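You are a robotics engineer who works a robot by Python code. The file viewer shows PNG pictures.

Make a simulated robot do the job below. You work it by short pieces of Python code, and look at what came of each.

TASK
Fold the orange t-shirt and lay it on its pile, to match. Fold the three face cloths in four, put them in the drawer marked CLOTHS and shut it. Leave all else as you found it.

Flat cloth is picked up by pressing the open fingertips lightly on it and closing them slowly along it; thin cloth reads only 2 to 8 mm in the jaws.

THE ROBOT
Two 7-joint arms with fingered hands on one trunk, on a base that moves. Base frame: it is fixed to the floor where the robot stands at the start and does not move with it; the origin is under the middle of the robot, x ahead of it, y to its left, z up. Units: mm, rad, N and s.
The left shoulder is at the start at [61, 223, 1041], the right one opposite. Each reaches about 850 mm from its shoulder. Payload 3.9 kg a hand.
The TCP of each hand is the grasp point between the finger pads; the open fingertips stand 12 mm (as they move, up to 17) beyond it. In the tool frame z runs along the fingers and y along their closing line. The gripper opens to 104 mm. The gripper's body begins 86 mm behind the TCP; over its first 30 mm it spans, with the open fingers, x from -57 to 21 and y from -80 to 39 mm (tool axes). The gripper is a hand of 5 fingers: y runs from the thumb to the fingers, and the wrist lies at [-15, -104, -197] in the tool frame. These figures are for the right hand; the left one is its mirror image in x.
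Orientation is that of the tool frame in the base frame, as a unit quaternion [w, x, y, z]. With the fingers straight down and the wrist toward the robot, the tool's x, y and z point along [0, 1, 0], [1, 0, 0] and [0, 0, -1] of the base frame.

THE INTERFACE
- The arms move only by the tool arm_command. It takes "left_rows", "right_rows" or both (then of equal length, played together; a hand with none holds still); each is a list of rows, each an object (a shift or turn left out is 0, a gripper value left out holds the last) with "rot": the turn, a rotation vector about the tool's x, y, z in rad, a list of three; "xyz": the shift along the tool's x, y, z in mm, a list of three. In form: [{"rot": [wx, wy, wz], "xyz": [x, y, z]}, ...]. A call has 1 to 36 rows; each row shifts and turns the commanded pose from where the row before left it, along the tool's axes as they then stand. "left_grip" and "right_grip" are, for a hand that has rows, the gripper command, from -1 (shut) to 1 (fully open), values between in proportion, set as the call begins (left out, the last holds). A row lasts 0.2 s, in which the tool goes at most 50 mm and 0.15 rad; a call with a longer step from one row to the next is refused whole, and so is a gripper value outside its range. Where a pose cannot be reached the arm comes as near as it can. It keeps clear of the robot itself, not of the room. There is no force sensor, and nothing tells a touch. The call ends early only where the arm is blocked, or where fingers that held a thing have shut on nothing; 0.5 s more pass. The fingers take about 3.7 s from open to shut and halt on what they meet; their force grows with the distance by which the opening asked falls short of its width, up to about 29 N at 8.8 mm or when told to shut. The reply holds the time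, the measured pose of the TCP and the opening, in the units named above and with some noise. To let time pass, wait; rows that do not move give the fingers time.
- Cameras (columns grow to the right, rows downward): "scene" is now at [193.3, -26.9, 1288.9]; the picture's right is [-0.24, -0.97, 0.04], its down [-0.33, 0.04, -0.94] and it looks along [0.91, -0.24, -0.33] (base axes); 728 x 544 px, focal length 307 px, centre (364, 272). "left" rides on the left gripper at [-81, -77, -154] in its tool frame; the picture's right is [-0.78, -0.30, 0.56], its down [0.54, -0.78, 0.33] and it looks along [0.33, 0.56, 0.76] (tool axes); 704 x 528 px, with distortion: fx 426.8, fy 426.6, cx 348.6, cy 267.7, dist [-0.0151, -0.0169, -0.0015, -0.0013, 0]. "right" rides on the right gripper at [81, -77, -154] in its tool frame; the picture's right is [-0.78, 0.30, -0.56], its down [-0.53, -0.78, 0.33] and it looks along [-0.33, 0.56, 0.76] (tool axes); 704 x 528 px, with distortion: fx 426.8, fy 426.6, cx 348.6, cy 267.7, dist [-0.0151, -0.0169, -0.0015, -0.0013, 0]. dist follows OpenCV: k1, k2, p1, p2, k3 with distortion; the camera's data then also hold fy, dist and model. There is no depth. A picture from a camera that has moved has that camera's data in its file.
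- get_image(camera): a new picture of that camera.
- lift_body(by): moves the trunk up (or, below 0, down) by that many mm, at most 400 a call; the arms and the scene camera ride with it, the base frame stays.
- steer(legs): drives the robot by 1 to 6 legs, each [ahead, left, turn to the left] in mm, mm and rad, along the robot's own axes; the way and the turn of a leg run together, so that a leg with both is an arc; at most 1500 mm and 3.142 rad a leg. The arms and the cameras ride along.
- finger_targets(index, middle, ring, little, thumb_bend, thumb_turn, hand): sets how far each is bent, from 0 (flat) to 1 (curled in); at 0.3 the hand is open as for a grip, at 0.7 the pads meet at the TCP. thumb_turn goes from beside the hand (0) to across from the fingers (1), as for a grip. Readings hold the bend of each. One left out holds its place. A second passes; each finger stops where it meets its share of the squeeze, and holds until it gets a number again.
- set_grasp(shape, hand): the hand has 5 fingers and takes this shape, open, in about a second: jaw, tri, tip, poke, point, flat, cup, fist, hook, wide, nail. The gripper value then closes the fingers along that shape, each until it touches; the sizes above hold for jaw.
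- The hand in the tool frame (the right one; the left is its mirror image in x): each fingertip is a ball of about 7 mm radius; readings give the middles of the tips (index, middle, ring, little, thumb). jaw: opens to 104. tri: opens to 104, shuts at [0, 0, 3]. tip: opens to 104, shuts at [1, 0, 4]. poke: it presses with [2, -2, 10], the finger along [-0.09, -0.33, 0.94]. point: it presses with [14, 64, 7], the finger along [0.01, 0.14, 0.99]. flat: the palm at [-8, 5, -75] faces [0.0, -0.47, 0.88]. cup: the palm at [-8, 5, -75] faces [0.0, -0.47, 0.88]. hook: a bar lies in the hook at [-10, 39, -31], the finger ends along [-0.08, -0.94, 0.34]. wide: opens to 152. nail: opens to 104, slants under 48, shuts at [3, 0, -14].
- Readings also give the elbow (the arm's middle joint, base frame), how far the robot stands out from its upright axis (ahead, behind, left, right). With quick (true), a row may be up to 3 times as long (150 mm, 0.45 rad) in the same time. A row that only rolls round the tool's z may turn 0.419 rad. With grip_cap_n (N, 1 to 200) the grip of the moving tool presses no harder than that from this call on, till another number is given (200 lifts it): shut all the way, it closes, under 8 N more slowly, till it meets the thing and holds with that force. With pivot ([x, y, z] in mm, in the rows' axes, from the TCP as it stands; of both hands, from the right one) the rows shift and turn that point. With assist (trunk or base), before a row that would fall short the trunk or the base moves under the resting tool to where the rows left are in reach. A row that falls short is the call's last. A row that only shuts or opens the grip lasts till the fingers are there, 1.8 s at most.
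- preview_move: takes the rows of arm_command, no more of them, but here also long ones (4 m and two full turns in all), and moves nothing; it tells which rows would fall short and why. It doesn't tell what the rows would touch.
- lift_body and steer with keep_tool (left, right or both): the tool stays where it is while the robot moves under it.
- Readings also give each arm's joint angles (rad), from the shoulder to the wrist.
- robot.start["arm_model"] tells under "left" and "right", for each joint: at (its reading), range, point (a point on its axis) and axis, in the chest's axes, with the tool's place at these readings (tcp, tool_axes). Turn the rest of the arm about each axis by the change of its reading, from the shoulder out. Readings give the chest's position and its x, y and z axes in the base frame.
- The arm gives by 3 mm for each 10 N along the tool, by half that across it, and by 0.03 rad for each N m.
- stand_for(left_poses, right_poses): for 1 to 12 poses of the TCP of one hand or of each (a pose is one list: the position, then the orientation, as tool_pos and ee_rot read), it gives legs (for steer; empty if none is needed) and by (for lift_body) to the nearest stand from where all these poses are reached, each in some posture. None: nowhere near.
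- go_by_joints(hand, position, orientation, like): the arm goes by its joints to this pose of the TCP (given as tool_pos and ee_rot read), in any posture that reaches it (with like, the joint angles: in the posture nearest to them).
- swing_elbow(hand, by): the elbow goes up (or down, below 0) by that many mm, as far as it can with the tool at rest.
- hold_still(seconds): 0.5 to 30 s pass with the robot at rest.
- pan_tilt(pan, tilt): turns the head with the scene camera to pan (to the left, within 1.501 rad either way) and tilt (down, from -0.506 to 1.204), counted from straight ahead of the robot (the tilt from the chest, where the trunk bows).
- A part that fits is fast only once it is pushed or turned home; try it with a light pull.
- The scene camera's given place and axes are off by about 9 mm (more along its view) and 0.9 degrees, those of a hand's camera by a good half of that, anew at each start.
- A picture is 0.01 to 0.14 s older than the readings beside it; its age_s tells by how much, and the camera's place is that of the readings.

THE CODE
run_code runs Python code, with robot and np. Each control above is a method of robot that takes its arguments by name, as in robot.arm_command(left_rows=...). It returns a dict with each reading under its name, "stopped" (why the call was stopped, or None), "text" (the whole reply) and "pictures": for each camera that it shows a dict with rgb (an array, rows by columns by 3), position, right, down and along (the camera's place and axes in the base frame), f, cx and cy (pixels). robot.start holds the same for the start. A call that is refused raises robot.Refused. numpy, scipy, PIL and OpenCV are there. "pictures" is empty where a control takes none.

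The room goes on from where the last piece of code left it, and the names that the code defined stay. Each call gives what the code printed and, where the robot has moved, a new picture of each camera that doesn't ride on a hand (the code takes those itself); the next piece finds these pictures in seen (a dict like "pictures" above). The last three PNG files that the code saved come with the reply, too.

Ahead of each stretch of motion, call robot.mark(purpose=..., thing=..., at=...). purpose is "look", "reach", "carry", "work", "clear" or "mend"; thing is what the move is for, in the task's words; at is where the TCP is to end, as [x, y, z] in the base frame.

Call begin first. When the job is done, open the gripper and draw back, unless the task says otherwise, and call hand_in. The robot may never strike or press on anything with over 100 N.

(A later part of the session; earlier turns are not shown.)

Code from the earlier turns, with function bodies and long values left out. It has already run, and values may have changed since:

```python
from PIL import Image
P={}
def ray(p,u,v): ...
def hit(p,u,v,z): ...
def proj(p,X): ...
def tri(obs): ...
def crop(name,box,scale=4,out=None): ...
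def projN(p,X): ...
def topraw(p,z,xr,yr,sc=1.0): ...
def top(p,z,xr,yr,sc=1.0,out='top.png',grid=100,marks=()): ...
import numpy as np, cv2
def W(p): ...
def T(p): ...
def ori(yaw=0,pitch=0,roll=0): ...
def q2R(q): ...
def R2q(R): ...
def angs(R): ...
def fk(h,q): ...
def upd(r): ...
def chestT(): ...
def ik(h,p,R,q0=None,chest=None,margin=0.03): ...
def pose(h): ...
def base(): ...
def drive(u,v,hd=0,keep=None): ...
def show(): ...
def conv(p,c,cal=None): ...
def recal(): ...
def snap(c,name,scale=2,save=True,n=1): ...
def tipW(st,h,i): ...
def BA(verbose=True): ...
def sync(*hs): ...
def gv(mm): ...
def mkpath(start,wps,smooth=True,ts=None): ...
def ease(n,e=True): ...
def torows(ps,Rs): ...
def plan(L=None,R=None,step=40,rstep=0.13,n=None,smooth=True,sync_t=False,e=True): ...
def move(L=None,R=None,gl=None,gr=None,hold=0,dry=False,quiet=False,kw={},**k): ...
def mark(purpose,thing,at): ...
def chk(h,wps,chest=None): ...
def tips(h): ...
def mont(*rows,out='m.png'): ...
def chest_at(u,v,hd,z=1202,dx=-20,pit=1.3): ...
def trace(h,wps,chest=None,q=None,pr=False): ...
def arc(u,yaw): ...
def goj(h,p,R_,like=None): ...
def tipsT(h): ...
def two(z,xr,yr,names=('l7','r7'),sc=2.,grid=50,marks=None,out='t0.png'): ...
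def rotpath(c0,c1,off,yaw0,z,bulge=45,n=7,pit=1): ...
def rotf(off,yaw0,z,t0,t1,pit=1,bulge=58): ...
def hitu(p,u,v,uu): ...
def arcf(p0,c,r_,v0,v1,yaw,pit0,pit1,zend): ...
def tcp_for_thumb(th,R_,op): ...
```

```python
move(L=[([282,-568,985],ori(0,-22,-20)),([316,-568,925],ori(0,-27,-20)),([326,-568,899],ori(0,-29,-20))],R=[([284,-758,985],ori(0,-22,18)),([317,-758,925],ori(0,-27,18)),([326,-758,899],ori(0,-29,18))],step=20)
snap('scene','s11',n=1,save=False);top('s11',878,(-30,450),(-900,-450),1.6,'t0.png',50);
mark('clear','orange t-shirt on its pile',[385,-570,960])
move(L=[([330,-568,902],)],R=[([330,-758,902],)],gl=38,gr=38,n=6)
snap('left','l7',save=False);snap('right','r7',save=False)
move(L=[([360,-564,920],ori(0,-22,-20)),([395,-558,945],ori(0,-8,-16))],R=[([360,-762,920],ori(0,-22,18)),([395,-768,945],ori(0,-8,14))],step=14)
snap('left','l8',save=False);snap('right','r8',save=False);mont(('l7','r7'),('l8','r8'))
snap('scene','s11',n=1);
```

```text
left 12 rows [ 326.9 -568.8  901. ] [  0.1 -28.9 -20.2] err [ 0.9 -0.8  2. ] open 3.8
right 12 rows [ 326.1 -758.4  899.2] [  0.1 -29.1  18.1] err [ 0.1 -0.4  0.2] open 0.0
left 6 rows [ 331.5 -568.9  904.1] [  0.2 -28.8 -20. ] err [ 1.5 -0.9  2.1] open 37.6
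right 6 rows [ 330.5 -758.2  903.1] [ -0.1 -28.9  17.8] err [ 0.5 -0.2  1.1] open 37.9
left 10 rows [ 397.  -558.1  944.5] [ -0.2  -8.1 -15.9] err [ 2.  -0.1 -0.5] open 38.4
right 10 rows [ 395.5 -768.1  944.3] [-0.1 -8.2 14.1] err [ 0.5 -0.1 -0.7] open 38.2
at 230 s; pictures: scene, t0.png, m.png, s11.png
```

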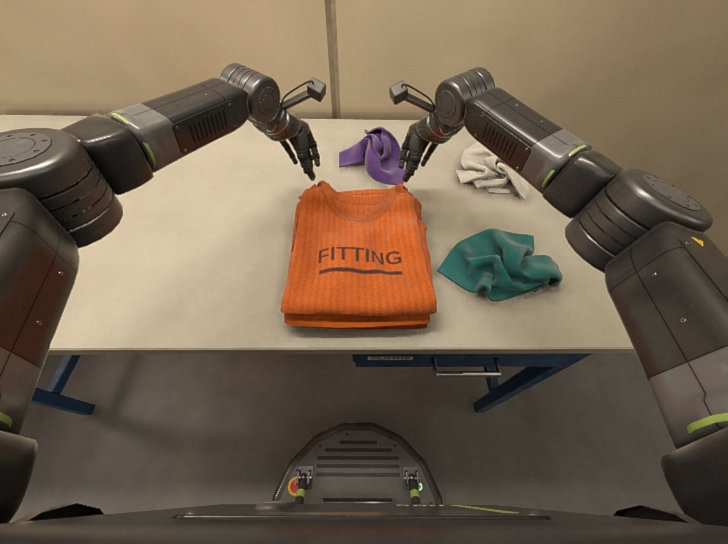

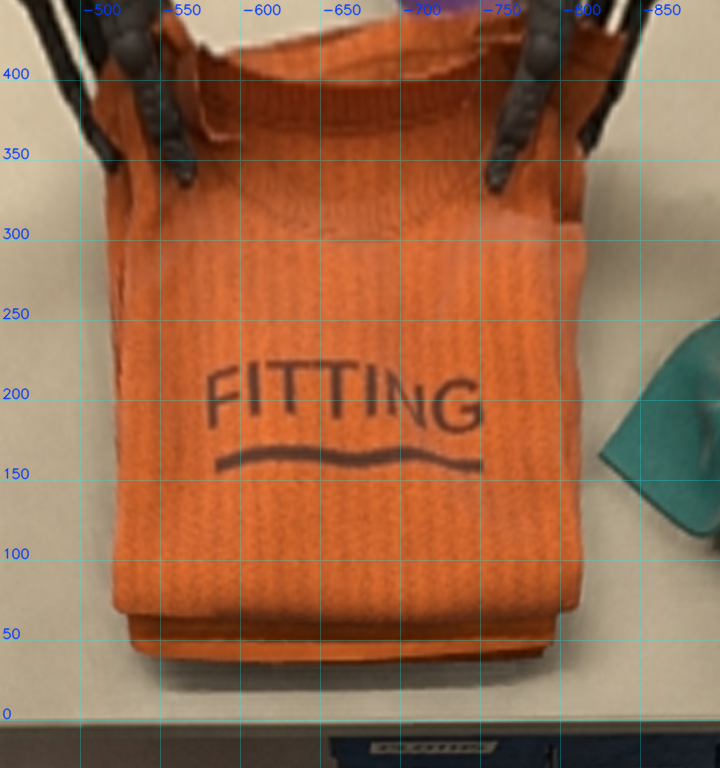

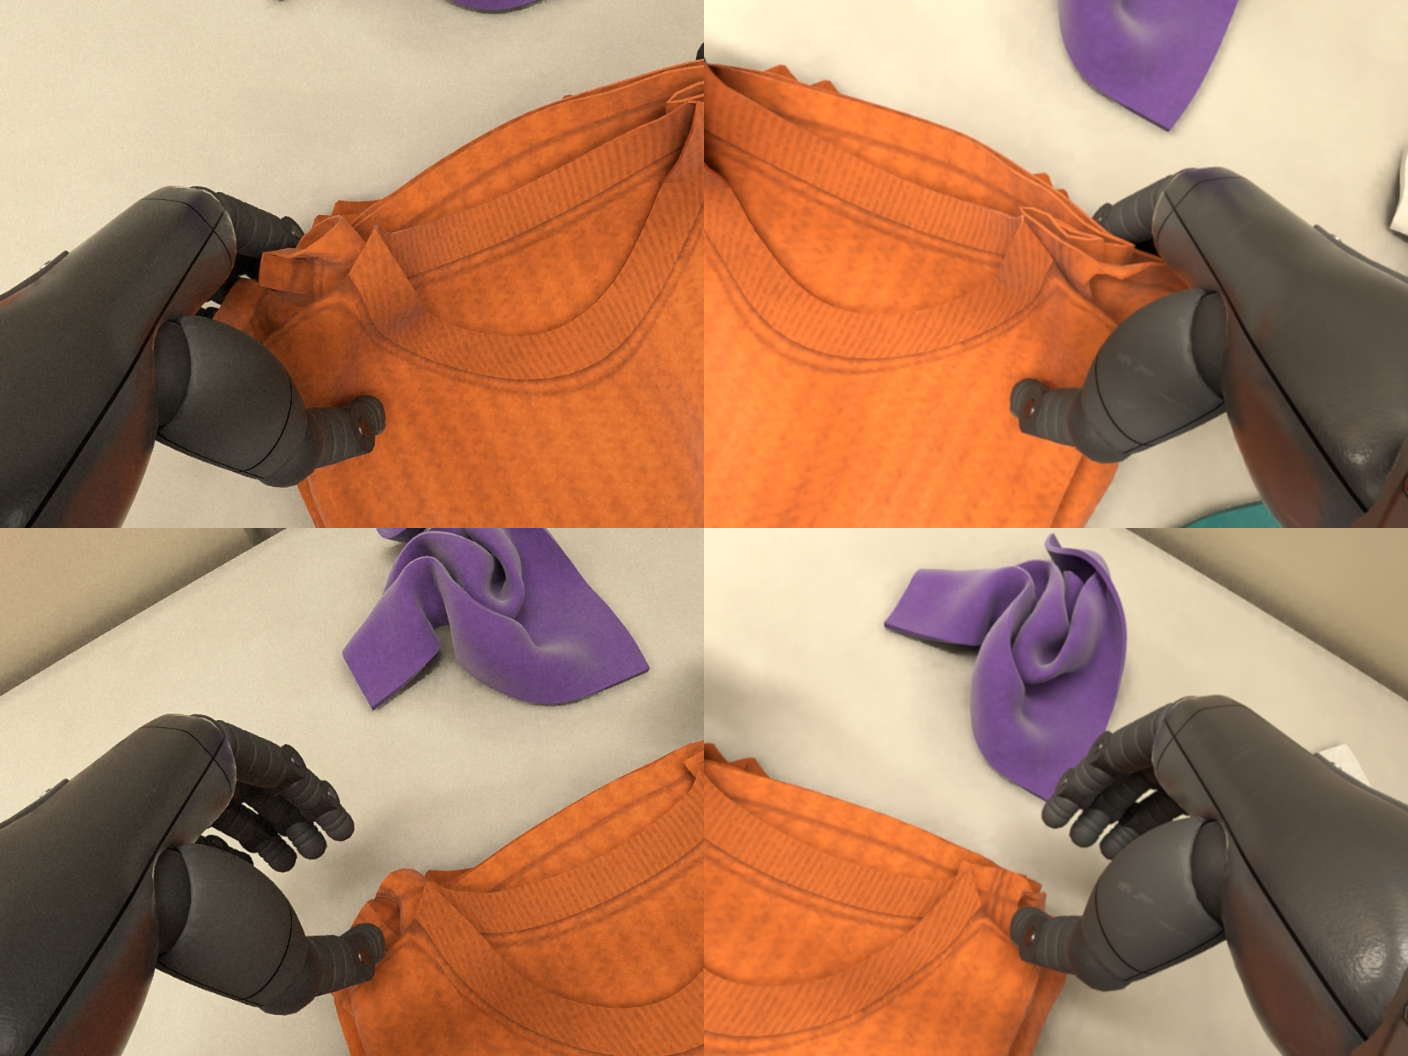

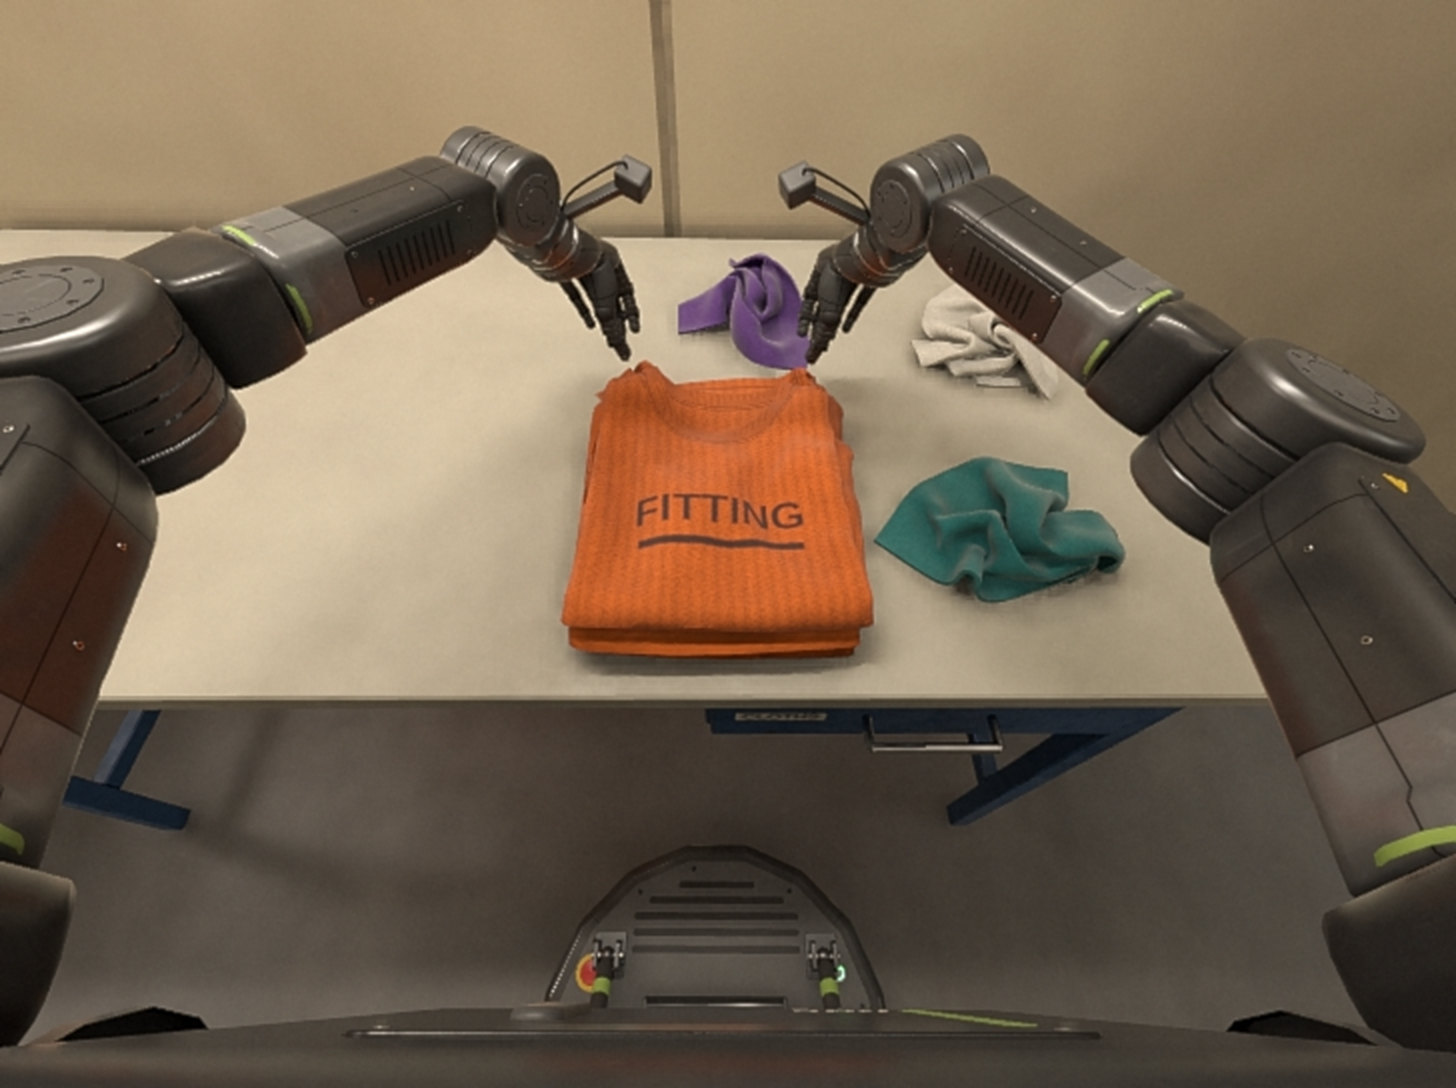

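```python
print('collar L',tri([(P['l8'],426,351),(P['s11'],321.5,180.5)]))
print('collar R',tri([(P['r8'],270,338),(P['l8'],690,232),(P['s11'],401,184)]))
print('purple c1',tri([(P['l8'],373,181),(P['r8'],181,97),(P['s11'],339.5,167)]))
print('purple c2',tri([(P['l8'],649,141),(P['s11'],404,184)]))
print('purple c3',tri([(P['r8'],347,6),(P['s11'],364.5,130)]))
snap('scene','s11',n=4,save=False)
top('s11',850,(-30,780),(-1230,-450),1.5,'t0.png',50);
```

```text
collar L (array([ 386.2, -583.7,  921.7]), [6.986518553488056, 6.986518553488231])
collar R (array([ 393.8, -746.3,  897.9]), [7.694668718887592, 12.227004103334384, 19.379058568088194])
purple c1 (array([ 537.3, -607.1,  845.6]), [0.5631049908681274, 0.3699547843233919, 0.8831735020478715])
purple c2 (array([ 468.6, -783.4,  845.1]), [0.8882996583145084, 0.8882996583145789])
purple c3 (array([ 688.6, -677.7,  866. ]), [0.154525099379693, 0.15452509937975717])
at 230 s; pictures: t0.png
```

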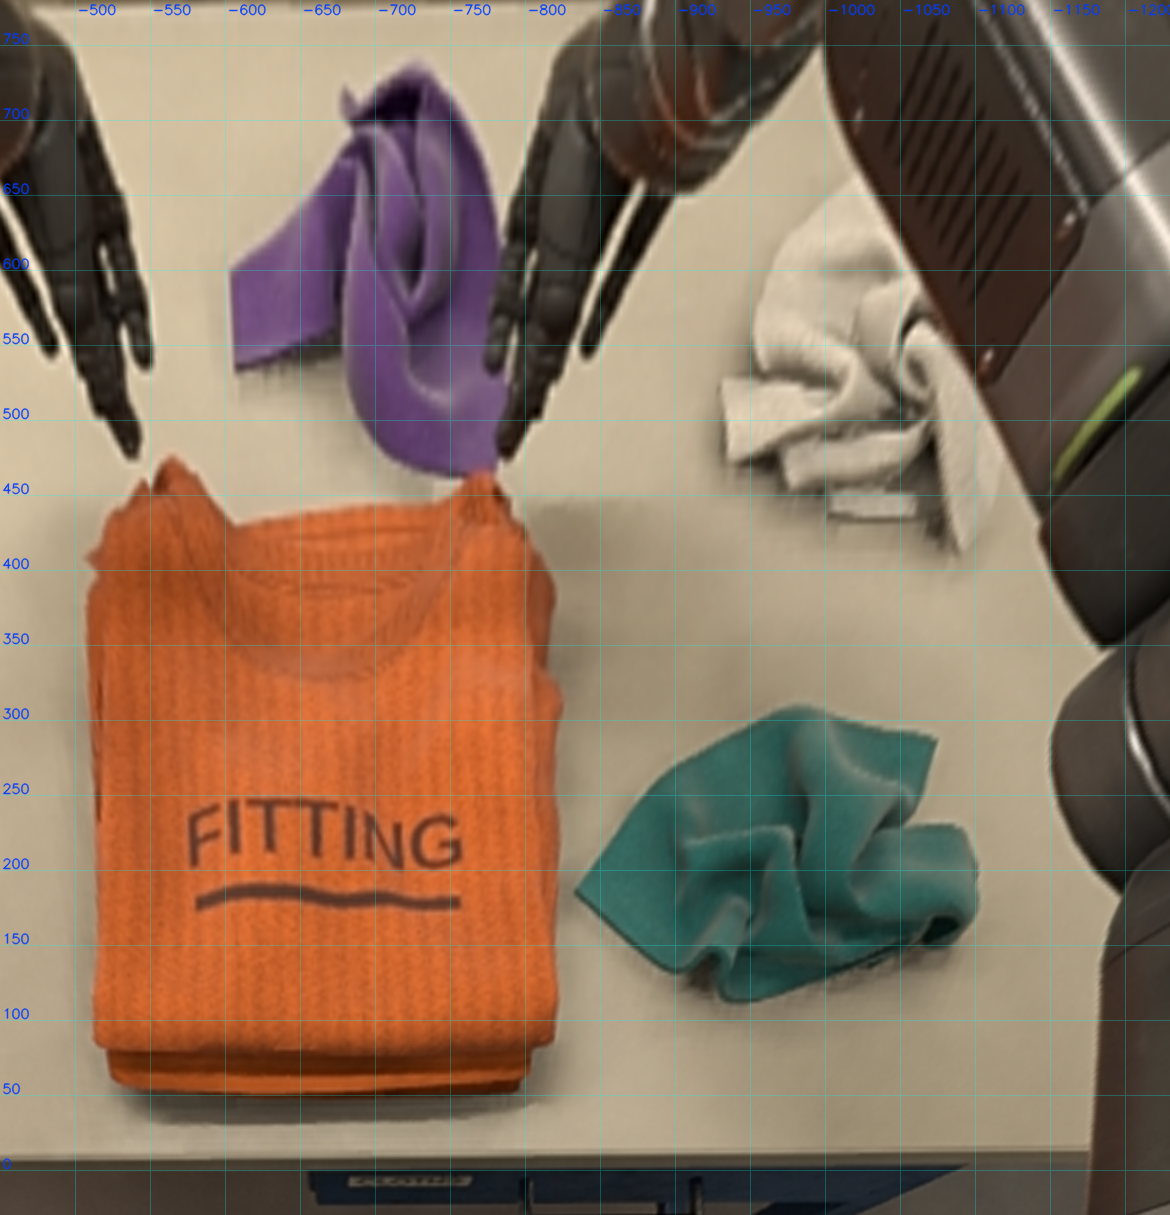

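```python
mark('work','orange t-shirt: pat the shoulders flat',[368,-570,893])
move(L=[([370,-568,945],ori(0,0,-6)),([368,-570,892],ori(0,0,-3))],R=[([374,-758,940],ori(0,0,6)),([372,-756,892],ori(0,0,3))],gl=24,gr=24,step=14)
mark('reach','purple face cloth, two near corners',[560,-630,856])
move(L=[([372,-570,935],ori(-5,0,-2)),([400,-590,965],ori(-25,3))],R=[([375,-758,935],ori(5,0,2)),([375,-790,965],ori(25,3))],gl=42,gr=42,step=25)
snap('left','l8',save=False);snap('right','r8',save=False);mont(('l8','r8'))
snap('scene','s11',n=2,save=False);crop('s11',(255,105,475,345),4,'c2.png')
for b in[(-160,-620,-8),(-170,-600,-10),(-180,-620,-6)]:
  ch=chest_at(*b,z=1060,dx=18,pit=9.7)
  print(b,trace('left',[([564,-634,855],ori(-40,3))],ch),trace('right',[([496,-757,855],ori(40,3))],ch))
```

```text
left 14 rows [ 369.9 -571.2  898. ] [ 0.1  0.1 -3.2] err [ 1.9 -1.2  6. ] open 24.4
right 14 rows [ 372.3 -756.2  897.9] [-0.1  0.   3.3] err [ 0.3 -0.2  5.9] open 23.2
left 8 rows [ 401.9 -590.5  964.1] [-24.8   2.8   0.1] err [ 1.9 -0.5 -0.9] open 42.8
right 8 rows [ 375.3 -790.5  964.6] [24.8  3.   0.3] err [ 0.3 -0.5 -0.4] open 42.8
(-160, -620, -8) (np.float64(0.0), np.float64(0.75)) (np.float64(0.0), np.float64(0.77))
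(-170, -600, -10) (np.float64(0.0), np.float64(0.73)) (np.float64(0.0), np.float64(0.7))
(-180, -620, -6) (np.float64(0.0), np.float64(0.6)) (np.float64(0.0), np.float64(0.76))
at 235 s; pictures: scene, m.png, c2.png
```

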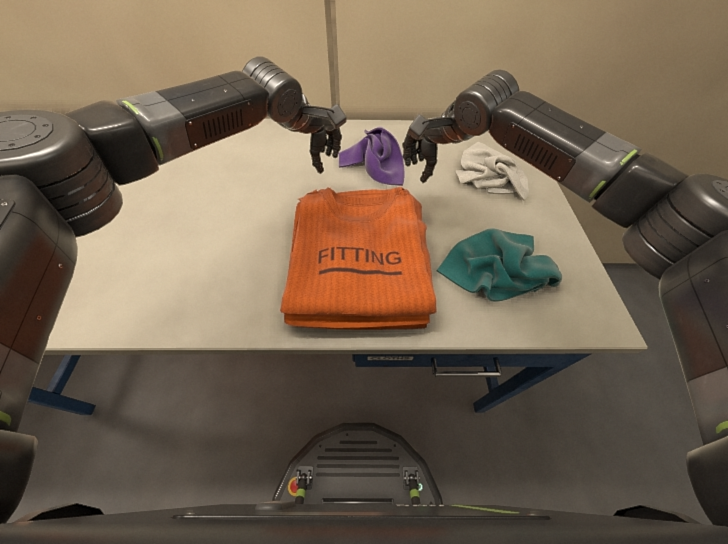

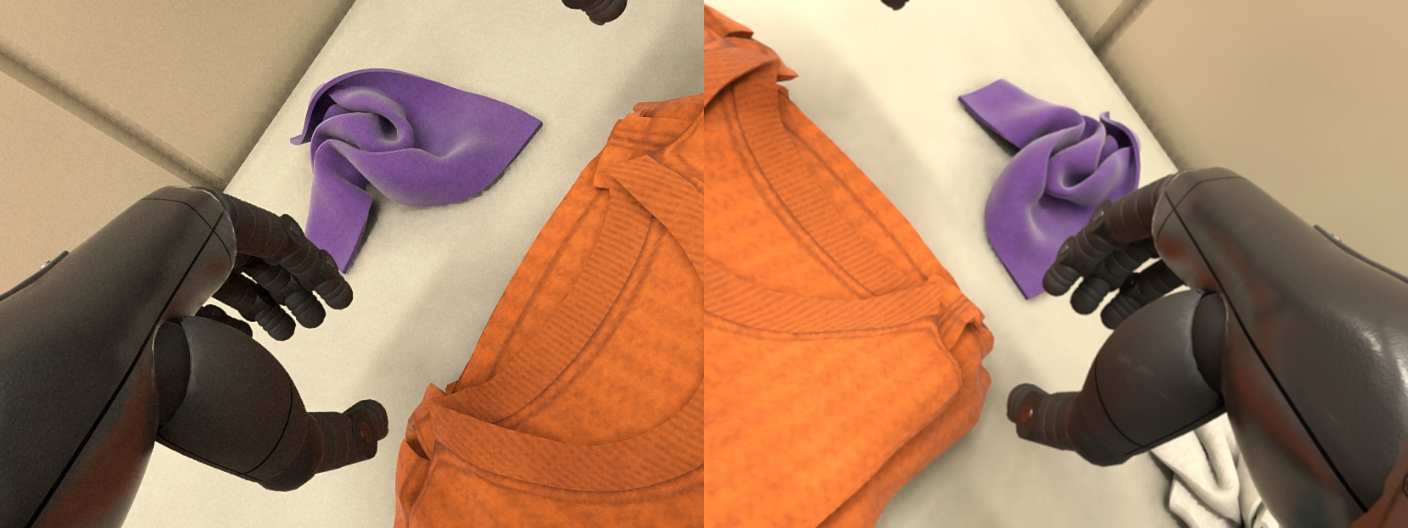

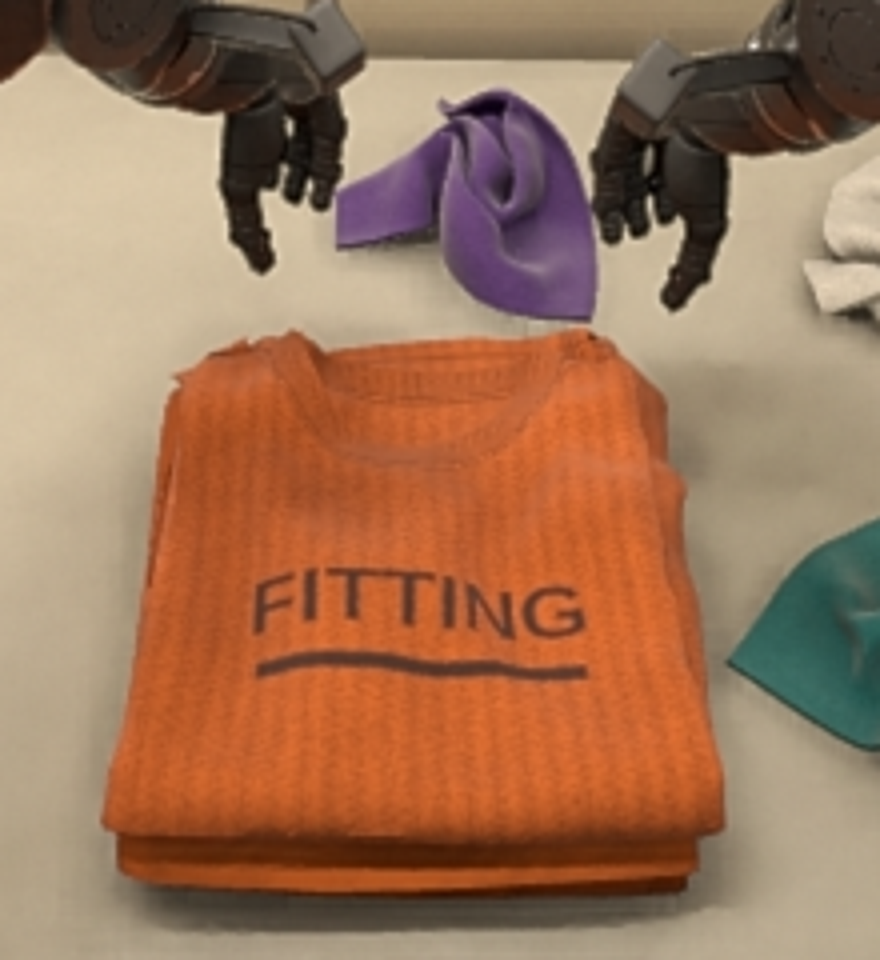

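```python
snap('left','l8',save=False,n=5);snap('right','r8',save=False,n=5)
def cropg(name,box,scale,out,g=0.7):
    im=Image.fromarray((255*(P[name]['rgb']/255.)**g).astype('u1')).crop(box); im.resize((int(im.width*scale),int(im.height*scale)),Image.BICUBIC).save(out)
cropg('l8',(270,50,560,290),4.5,'c1.png');cropg('r8',(235,65,455,310),4.5,'c2.png')
```

```text
at 235 s; pictures: c1.png, c2.png
```

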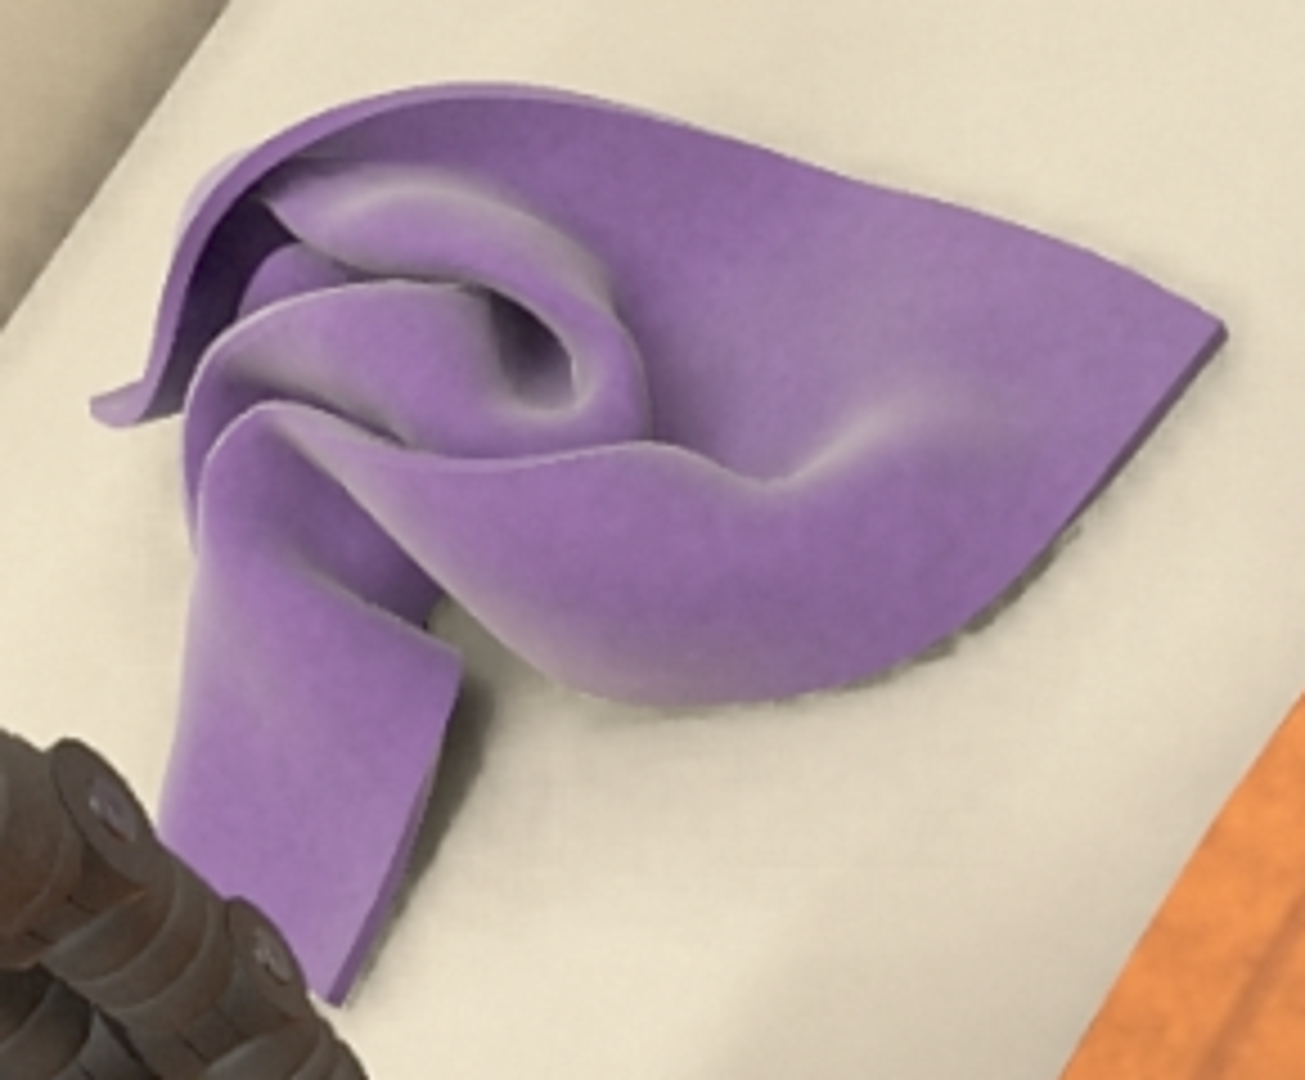

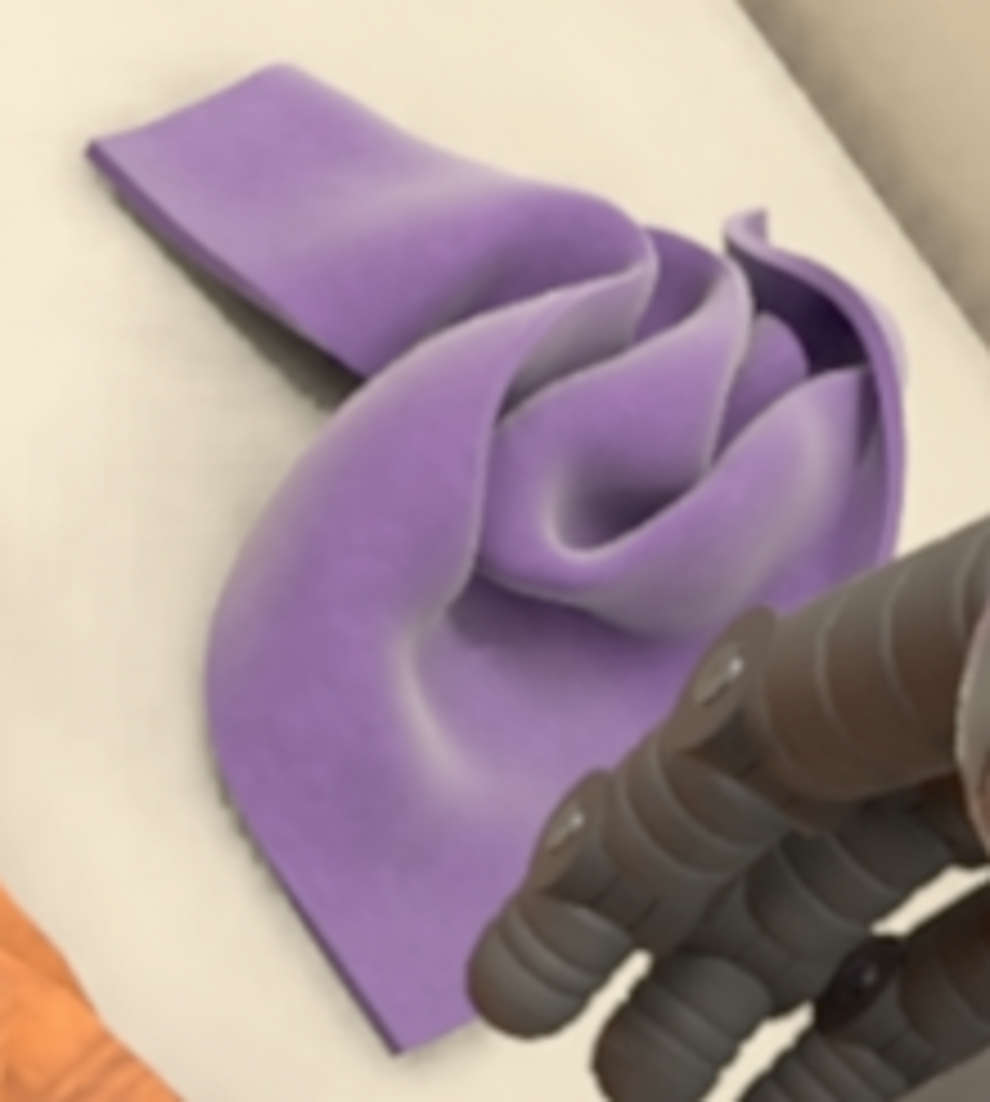

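```python
r=upd(robot.lift_body(by=-130,keep_tool='both'))
r=drive(-180,-620,-6); sync()
def diag(c,d,op,inset=11):
    d=np.array(d,float);d/=np.linalg.norm(d); return np.array(c)+d*(inset+op/2+7)
tl=diag([537,-607],[.80,-.60],42); tr=diag([468.5,-783.4],[.707,.707],42); print(tl,tr)
move(L=[([tl[0],tl[1],925],ori(-37,2)),([tl[0],tl[1],895],ori(-37,2))],R=[([tr[0],tr[1],935],ori(45,2)),([tr[0],tr[1],895],ori(45,2))],step=25,sync_t=[.65,1])
snap('left','l7',save=False);snap('right','r7',save=False);mont(('l7','r7'))
two(846,(420,700),(-850,-550),('l7','r7'),2.2);show()
```

```text
base [-179.  -624.7   -6.4] None
[ 568.2 -630.4] [ 496.1 -755.8]
left 8 rows [ 568.5 -630.1  895. ] [-36.9   2.1  -0.3] err [0.3 0.3 0. ] open 42.8
right 8 rows [ 496.8 -755.7  894.7] [45.1  2.1  0.1] err [ 0.7  0.1 -0.3] open 42.8
left [ 568.5 -630.1  895. ] [-36.9   2.1  -0.3] open 42.8 q [1.74, 0.21, -1.51, 0.71, 1.57, -0.95, -0.04] elb [ 225.8 -394.  1073. ]
right [ 496.8 -755.7  894.7] [45.1  2.1  0.1] open 42.8 q [1.6, 0.31, -1.19, 0.97, 1.48, -1.13, -0.32] elb [ 154.5 -967.8 1033. ]
base [-179.1 -624.7   -6.4] chest [-162.3 -625.2 1069.3] pitch 8.8 trunk [-187.0, 205.0] t 241.5 None
at 242 s; pictures: scene, m.png, t0.png
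```

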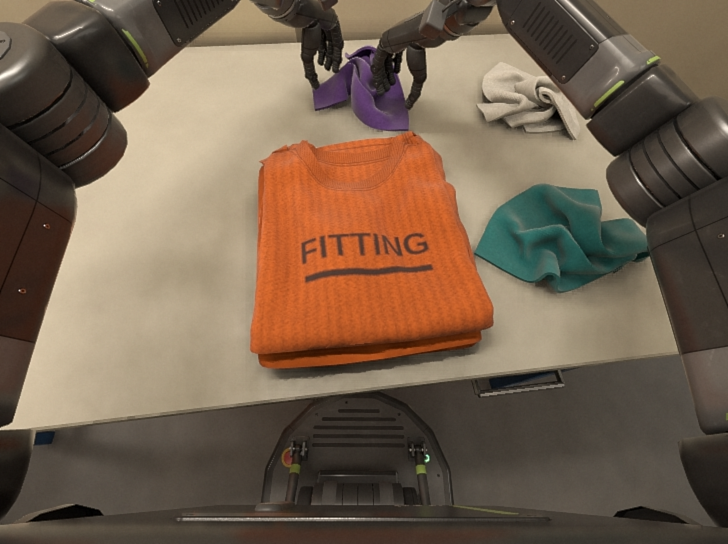

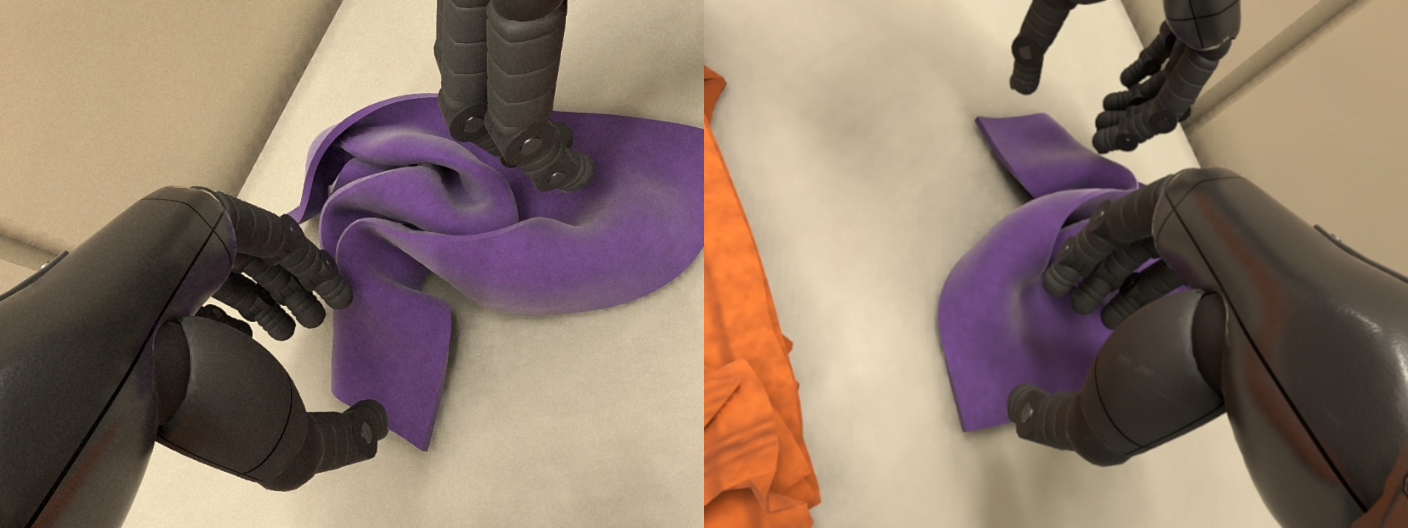

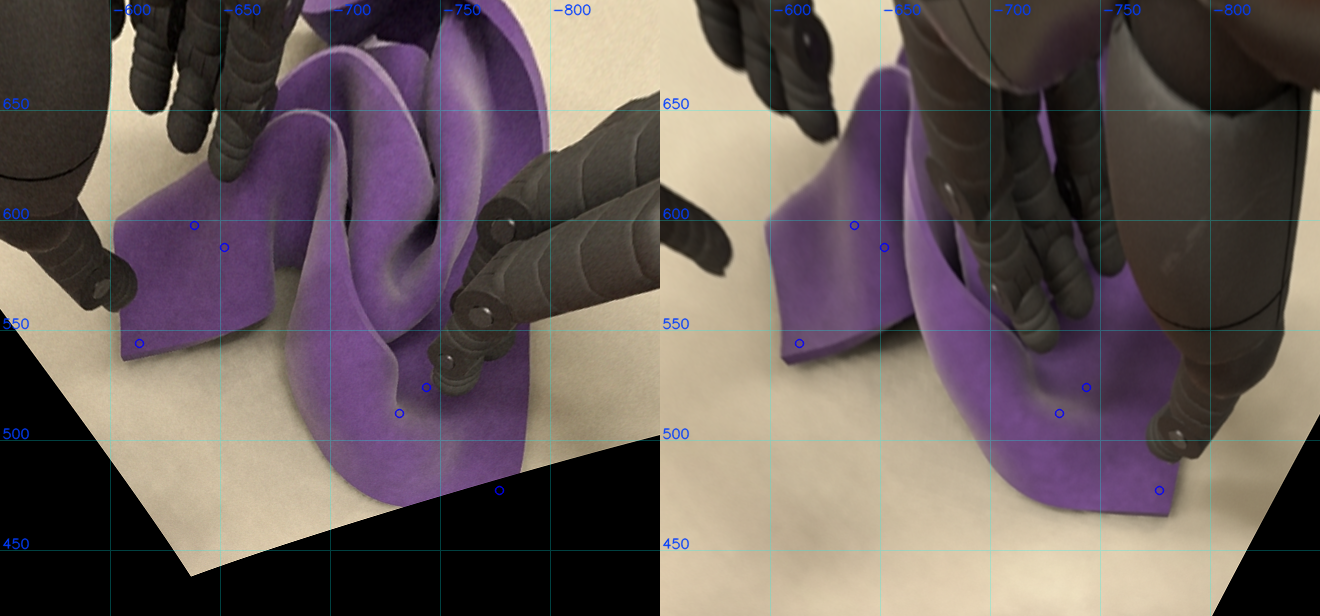

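```python
dl=np.array([.8,-.6]);dr=np.array([.707,.707])
tl=np.array([567,-630.]);tr=np.array([494.5,-755.5])
move(L=[([*tl,851.5],)],R=[([*tr,851],)],step=14)
mark('work','purple face cloth: pinch two corners and lift',[400,-560,1160])
move(L=[([*(tl+dl*15),851.5],)],R=[([*(tr+dr*15),851],)],gl=0,gr=0,n=7,e=False,hold=3)
snap('left','l7',save=False);snap('right','r7',save=False)
move(L=[([575,-632,900],),([545,-612,960],)],R=[([505,-750,900],),([500,-765,960],)],step=22)
snap('left','l8',save=False);snap('right','r8',save=False);mont(('l7','r7'),('l8','r8'))
```

```text
left 5 rows [ 568.1 -630.9  859. ] [-36.9   3.1  -0.2] err [ 1.1 -0.9  7.5] open 43.6
right 5 rows [ 494.6 -755.5  854.6] [45.   2.2  0. ] err [ 0.1 -0.   3.6] open 42.9
left 10 rows [ 580.  -639.8  858.9] [-36.8   2.8  -0.3] err [ 1.  -0.8  7.4] open 6.5
right 10 rows [ 505.3 -744.7  855.1] [45.   2.4 -0.1] err [0.2 0.2 4.1] open 0.0
left 7 rows [ 545.2 -612.   959.5] [-36.9   2.2  -0.3] err [ 0.2  0.  -0.5] open 5.8
right 7 rows [ 500.5 -764.9  959.4] [45.   2.1  0.1] err [ 0.5  0.1 -0.6] open 0.0
at 248 s; pictures: scene, m.png
```

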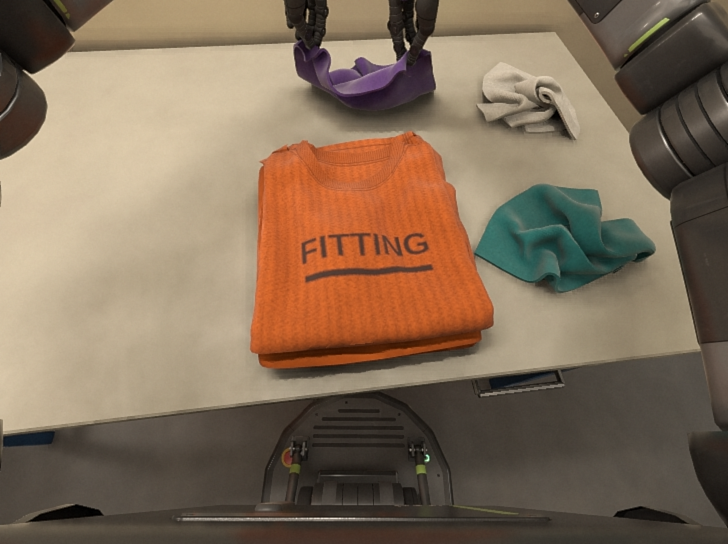

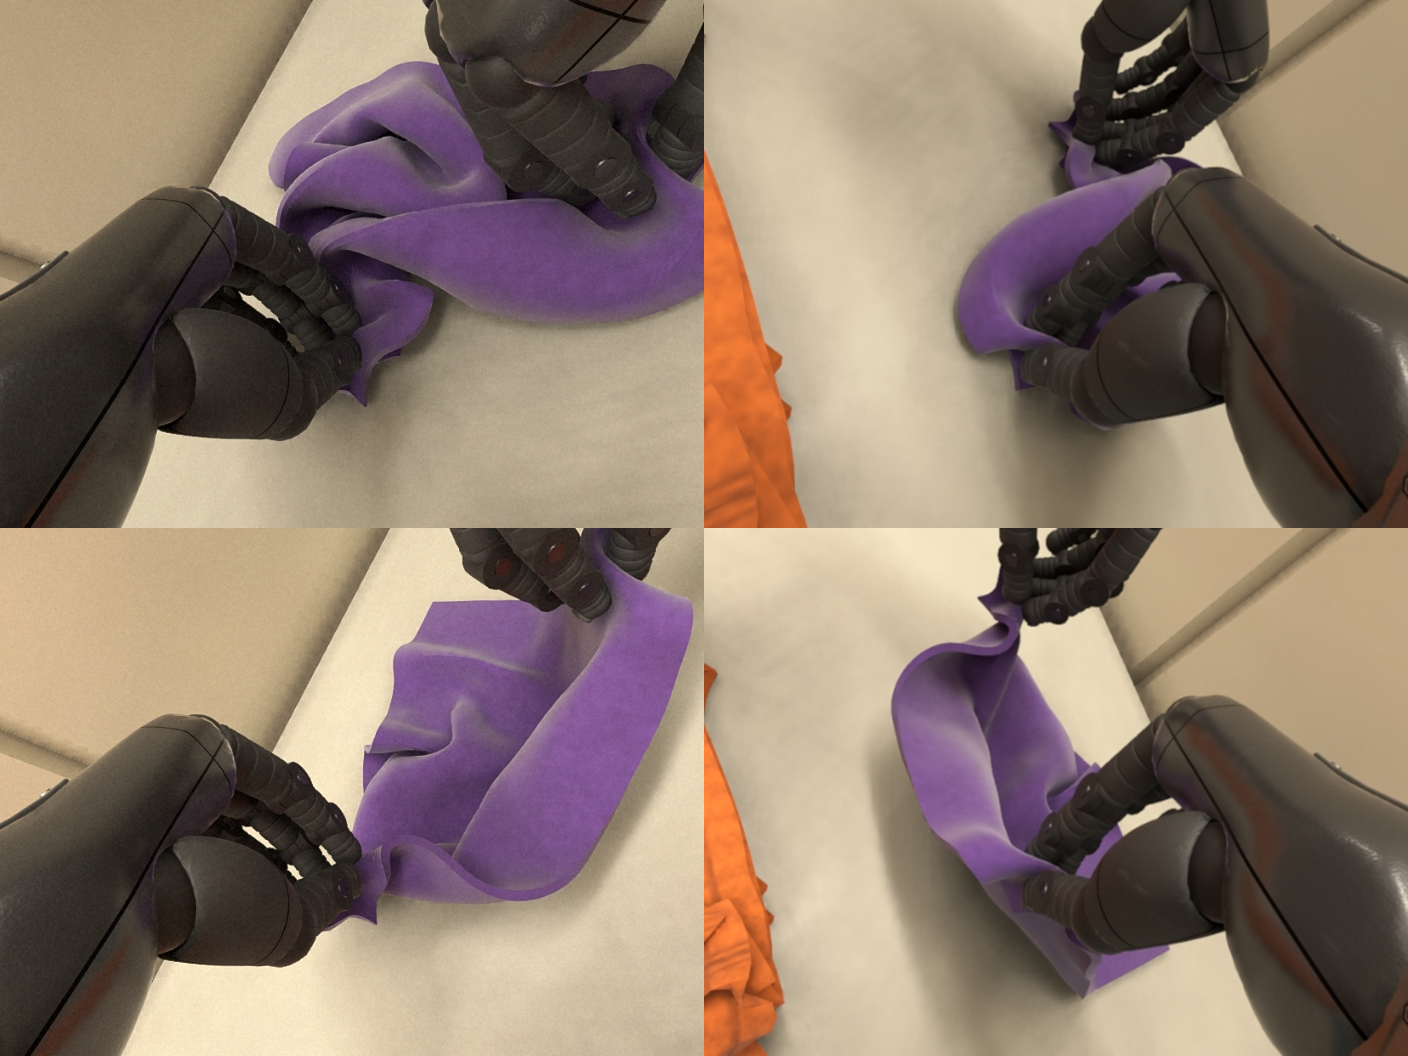

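```python
move(L=[([500,-590,1030],ori(-40,5)),([430,-572,1065],ori(-42,5))],R=[([478,-785,1030],ori(38,5)),([408,-786,1065],ori(32,5))],step=28)
r=upd(robot.lift_body(by=130)); sync(); show()
mark('carry','purple face cloth to the free table',[250,-190,1190])
r=drive(-300,-270,0); sync(); show()
snap('scene','s12',n=2)
snap('left','l8',save=False);snap('right','r8',save=False);mont(('l8','r8'))
```

```text
left 8 rows [ 429.8 -571.4 1064.2] [-42.1   5.1  -0.1] err [-0.2  0.6 -0.8] open 5.8
right 8 rows [ 408.  -785.7 1064.2] [31.9  4.9  0.2] err [-0.   0.3 -0.8] open 0.0
left [ 430.7 -571.3 1193.6] [-42.1   5.4   0.1] open 5.7 q [1.57, 0.48, -0.91, 1.32, 1.26, -1.46, 0.12] elb [ 173.  -299.7 1209. ]
right [ 408.7 -785.6 1192.9] [31.9  5.2 -0.1] open 0.0 q [1.52, 0.38, -0.78, 1.29, 1.17, -1.53, 0.06] elb [ 108.8 -989.5 1194. ]
base [-179.1 -624.7   -6.4] chest [-199.3 -620.9 1202.3] pitch 1.4 trunk [-317.0, 75.0] t 252.4 None
base [-299.8 -269.8    0. ] None
left [ 299.  -155.2 1194.4] [-36.    5.3  -0.1] open 5.7 q [1.58, 0.48, -0.91, 1.32, 1.27, -1.46, 0.12] elb [  15.1   87.1 1209. ]
right [ 300.4 -370.6 1194.8] [38.1  5.2 -0.2] open 0.0 q [1.52, 0.38, -0.79, 1.29, 1.17, -1.53, 0.06] elb [  23.9 -606.  1195. ]
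base [-299.8 -269.8    0. ] chest [-321.6 -271.3 1202.4] pitch 1.4 trunk [-317.0, 75.0] t 255.4 None
at 257 s; pictures: scene, s12.png, m.png
```

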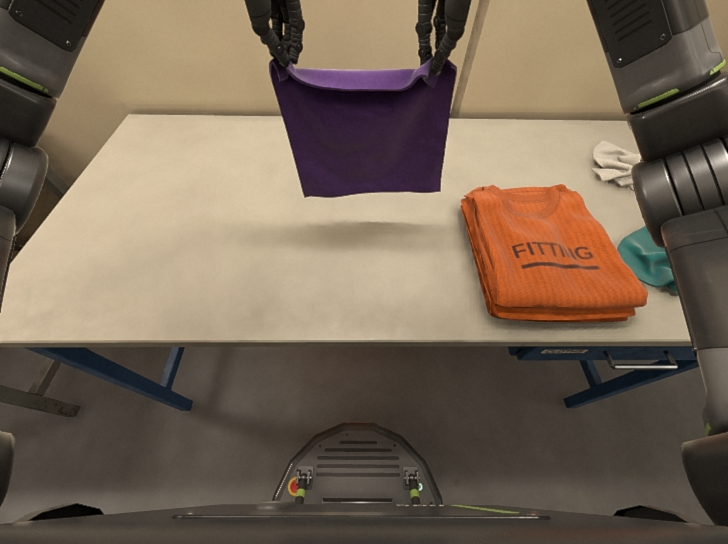

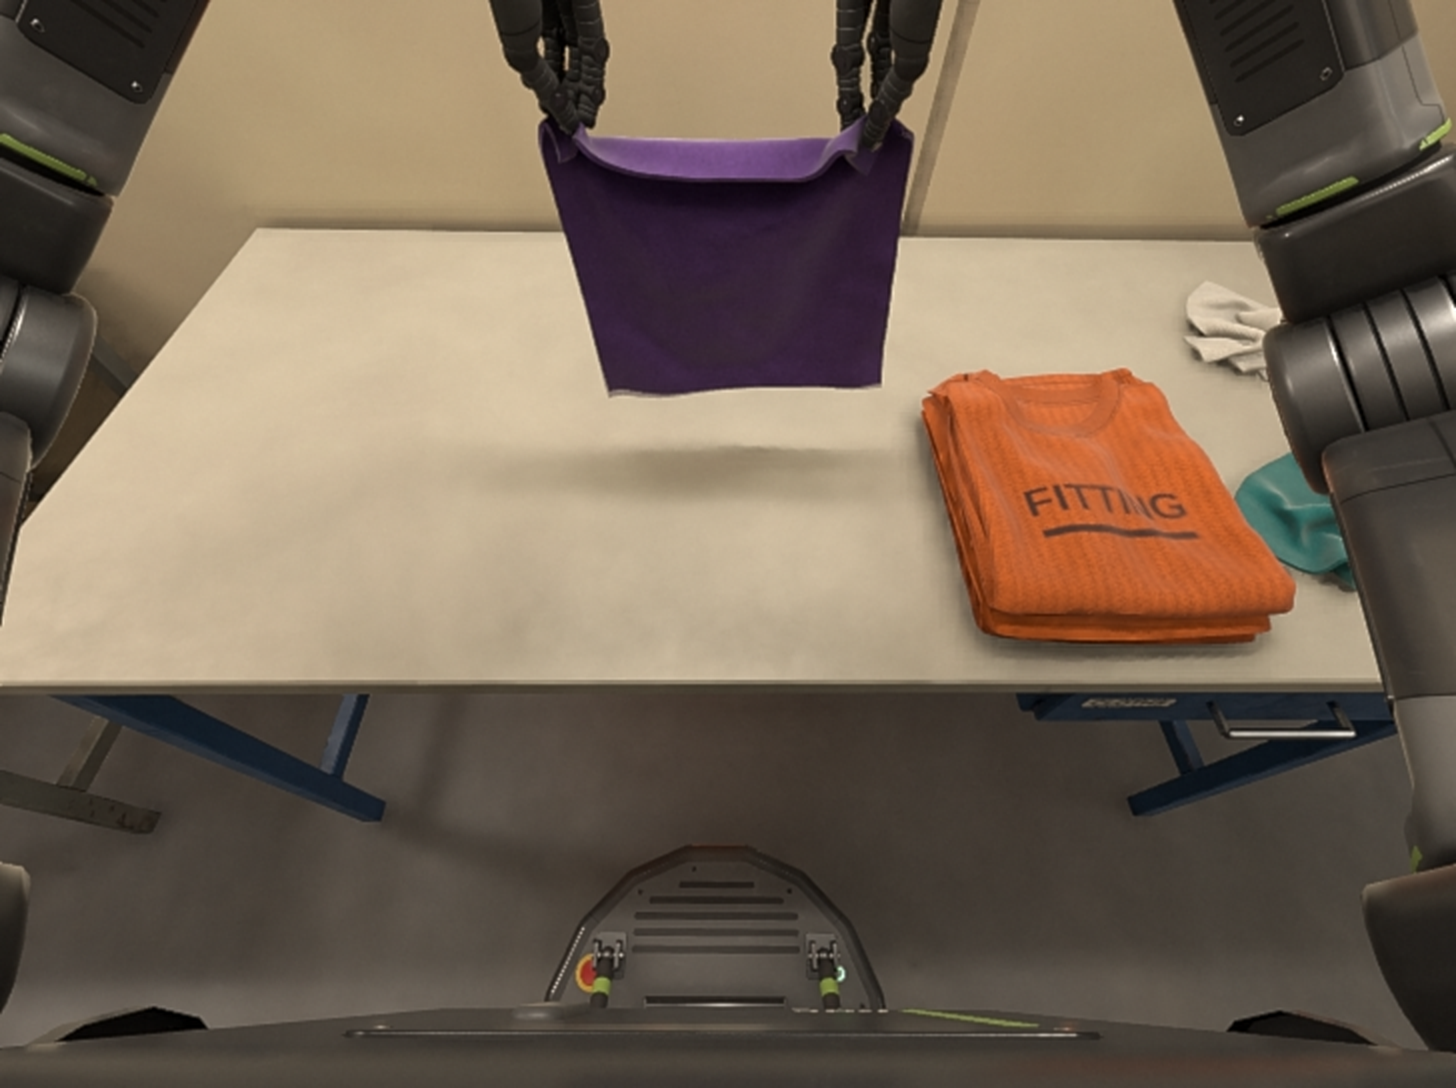

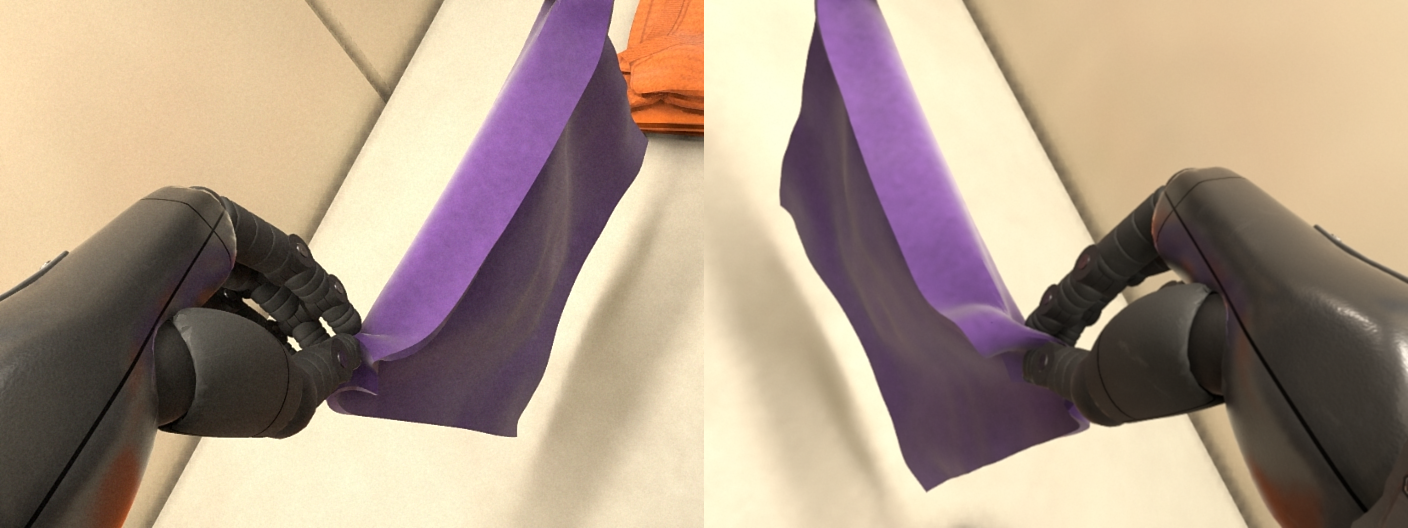

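```python
bl=tri([(P['s12'],304.5,198),(P['l8'],517,436),(P['r8'],76,205)]);br=tri([(P['s12'],440.5,193),(P['l8'],647,140),(P['r8'],223,491)])
print(bl,br,np.linalg.norm(bl[0]-br[0]))
print(tipsT('left')[[0,1,4]],tipsT('right')[[0,1,4]])
crop('s12',(260,40,470,120),6,'c1.png')
```

```text
(array([ 297.9, -150.2,  930.2]), [0.35513455355474977, 0.8737743041309975, 1.0515331759294182]) (array([ 304. , -443.7,  947.1]), [2.2013067317290553, 3.0202106321559743, 3.5359433211617364]) 293.9687367498287
[[ 306.1 -168.2 1192.6]
 [ 314.9 -151.1 1192.5]
 [ 298.4 -155.9 1194.9]] [[ 300.8 -362.8 1191.1]
 [ 308.1 -372.6 1190.3]
 [ 291.5 -377.7 1190.2]]
at 257 s; pictures: c1.png
```

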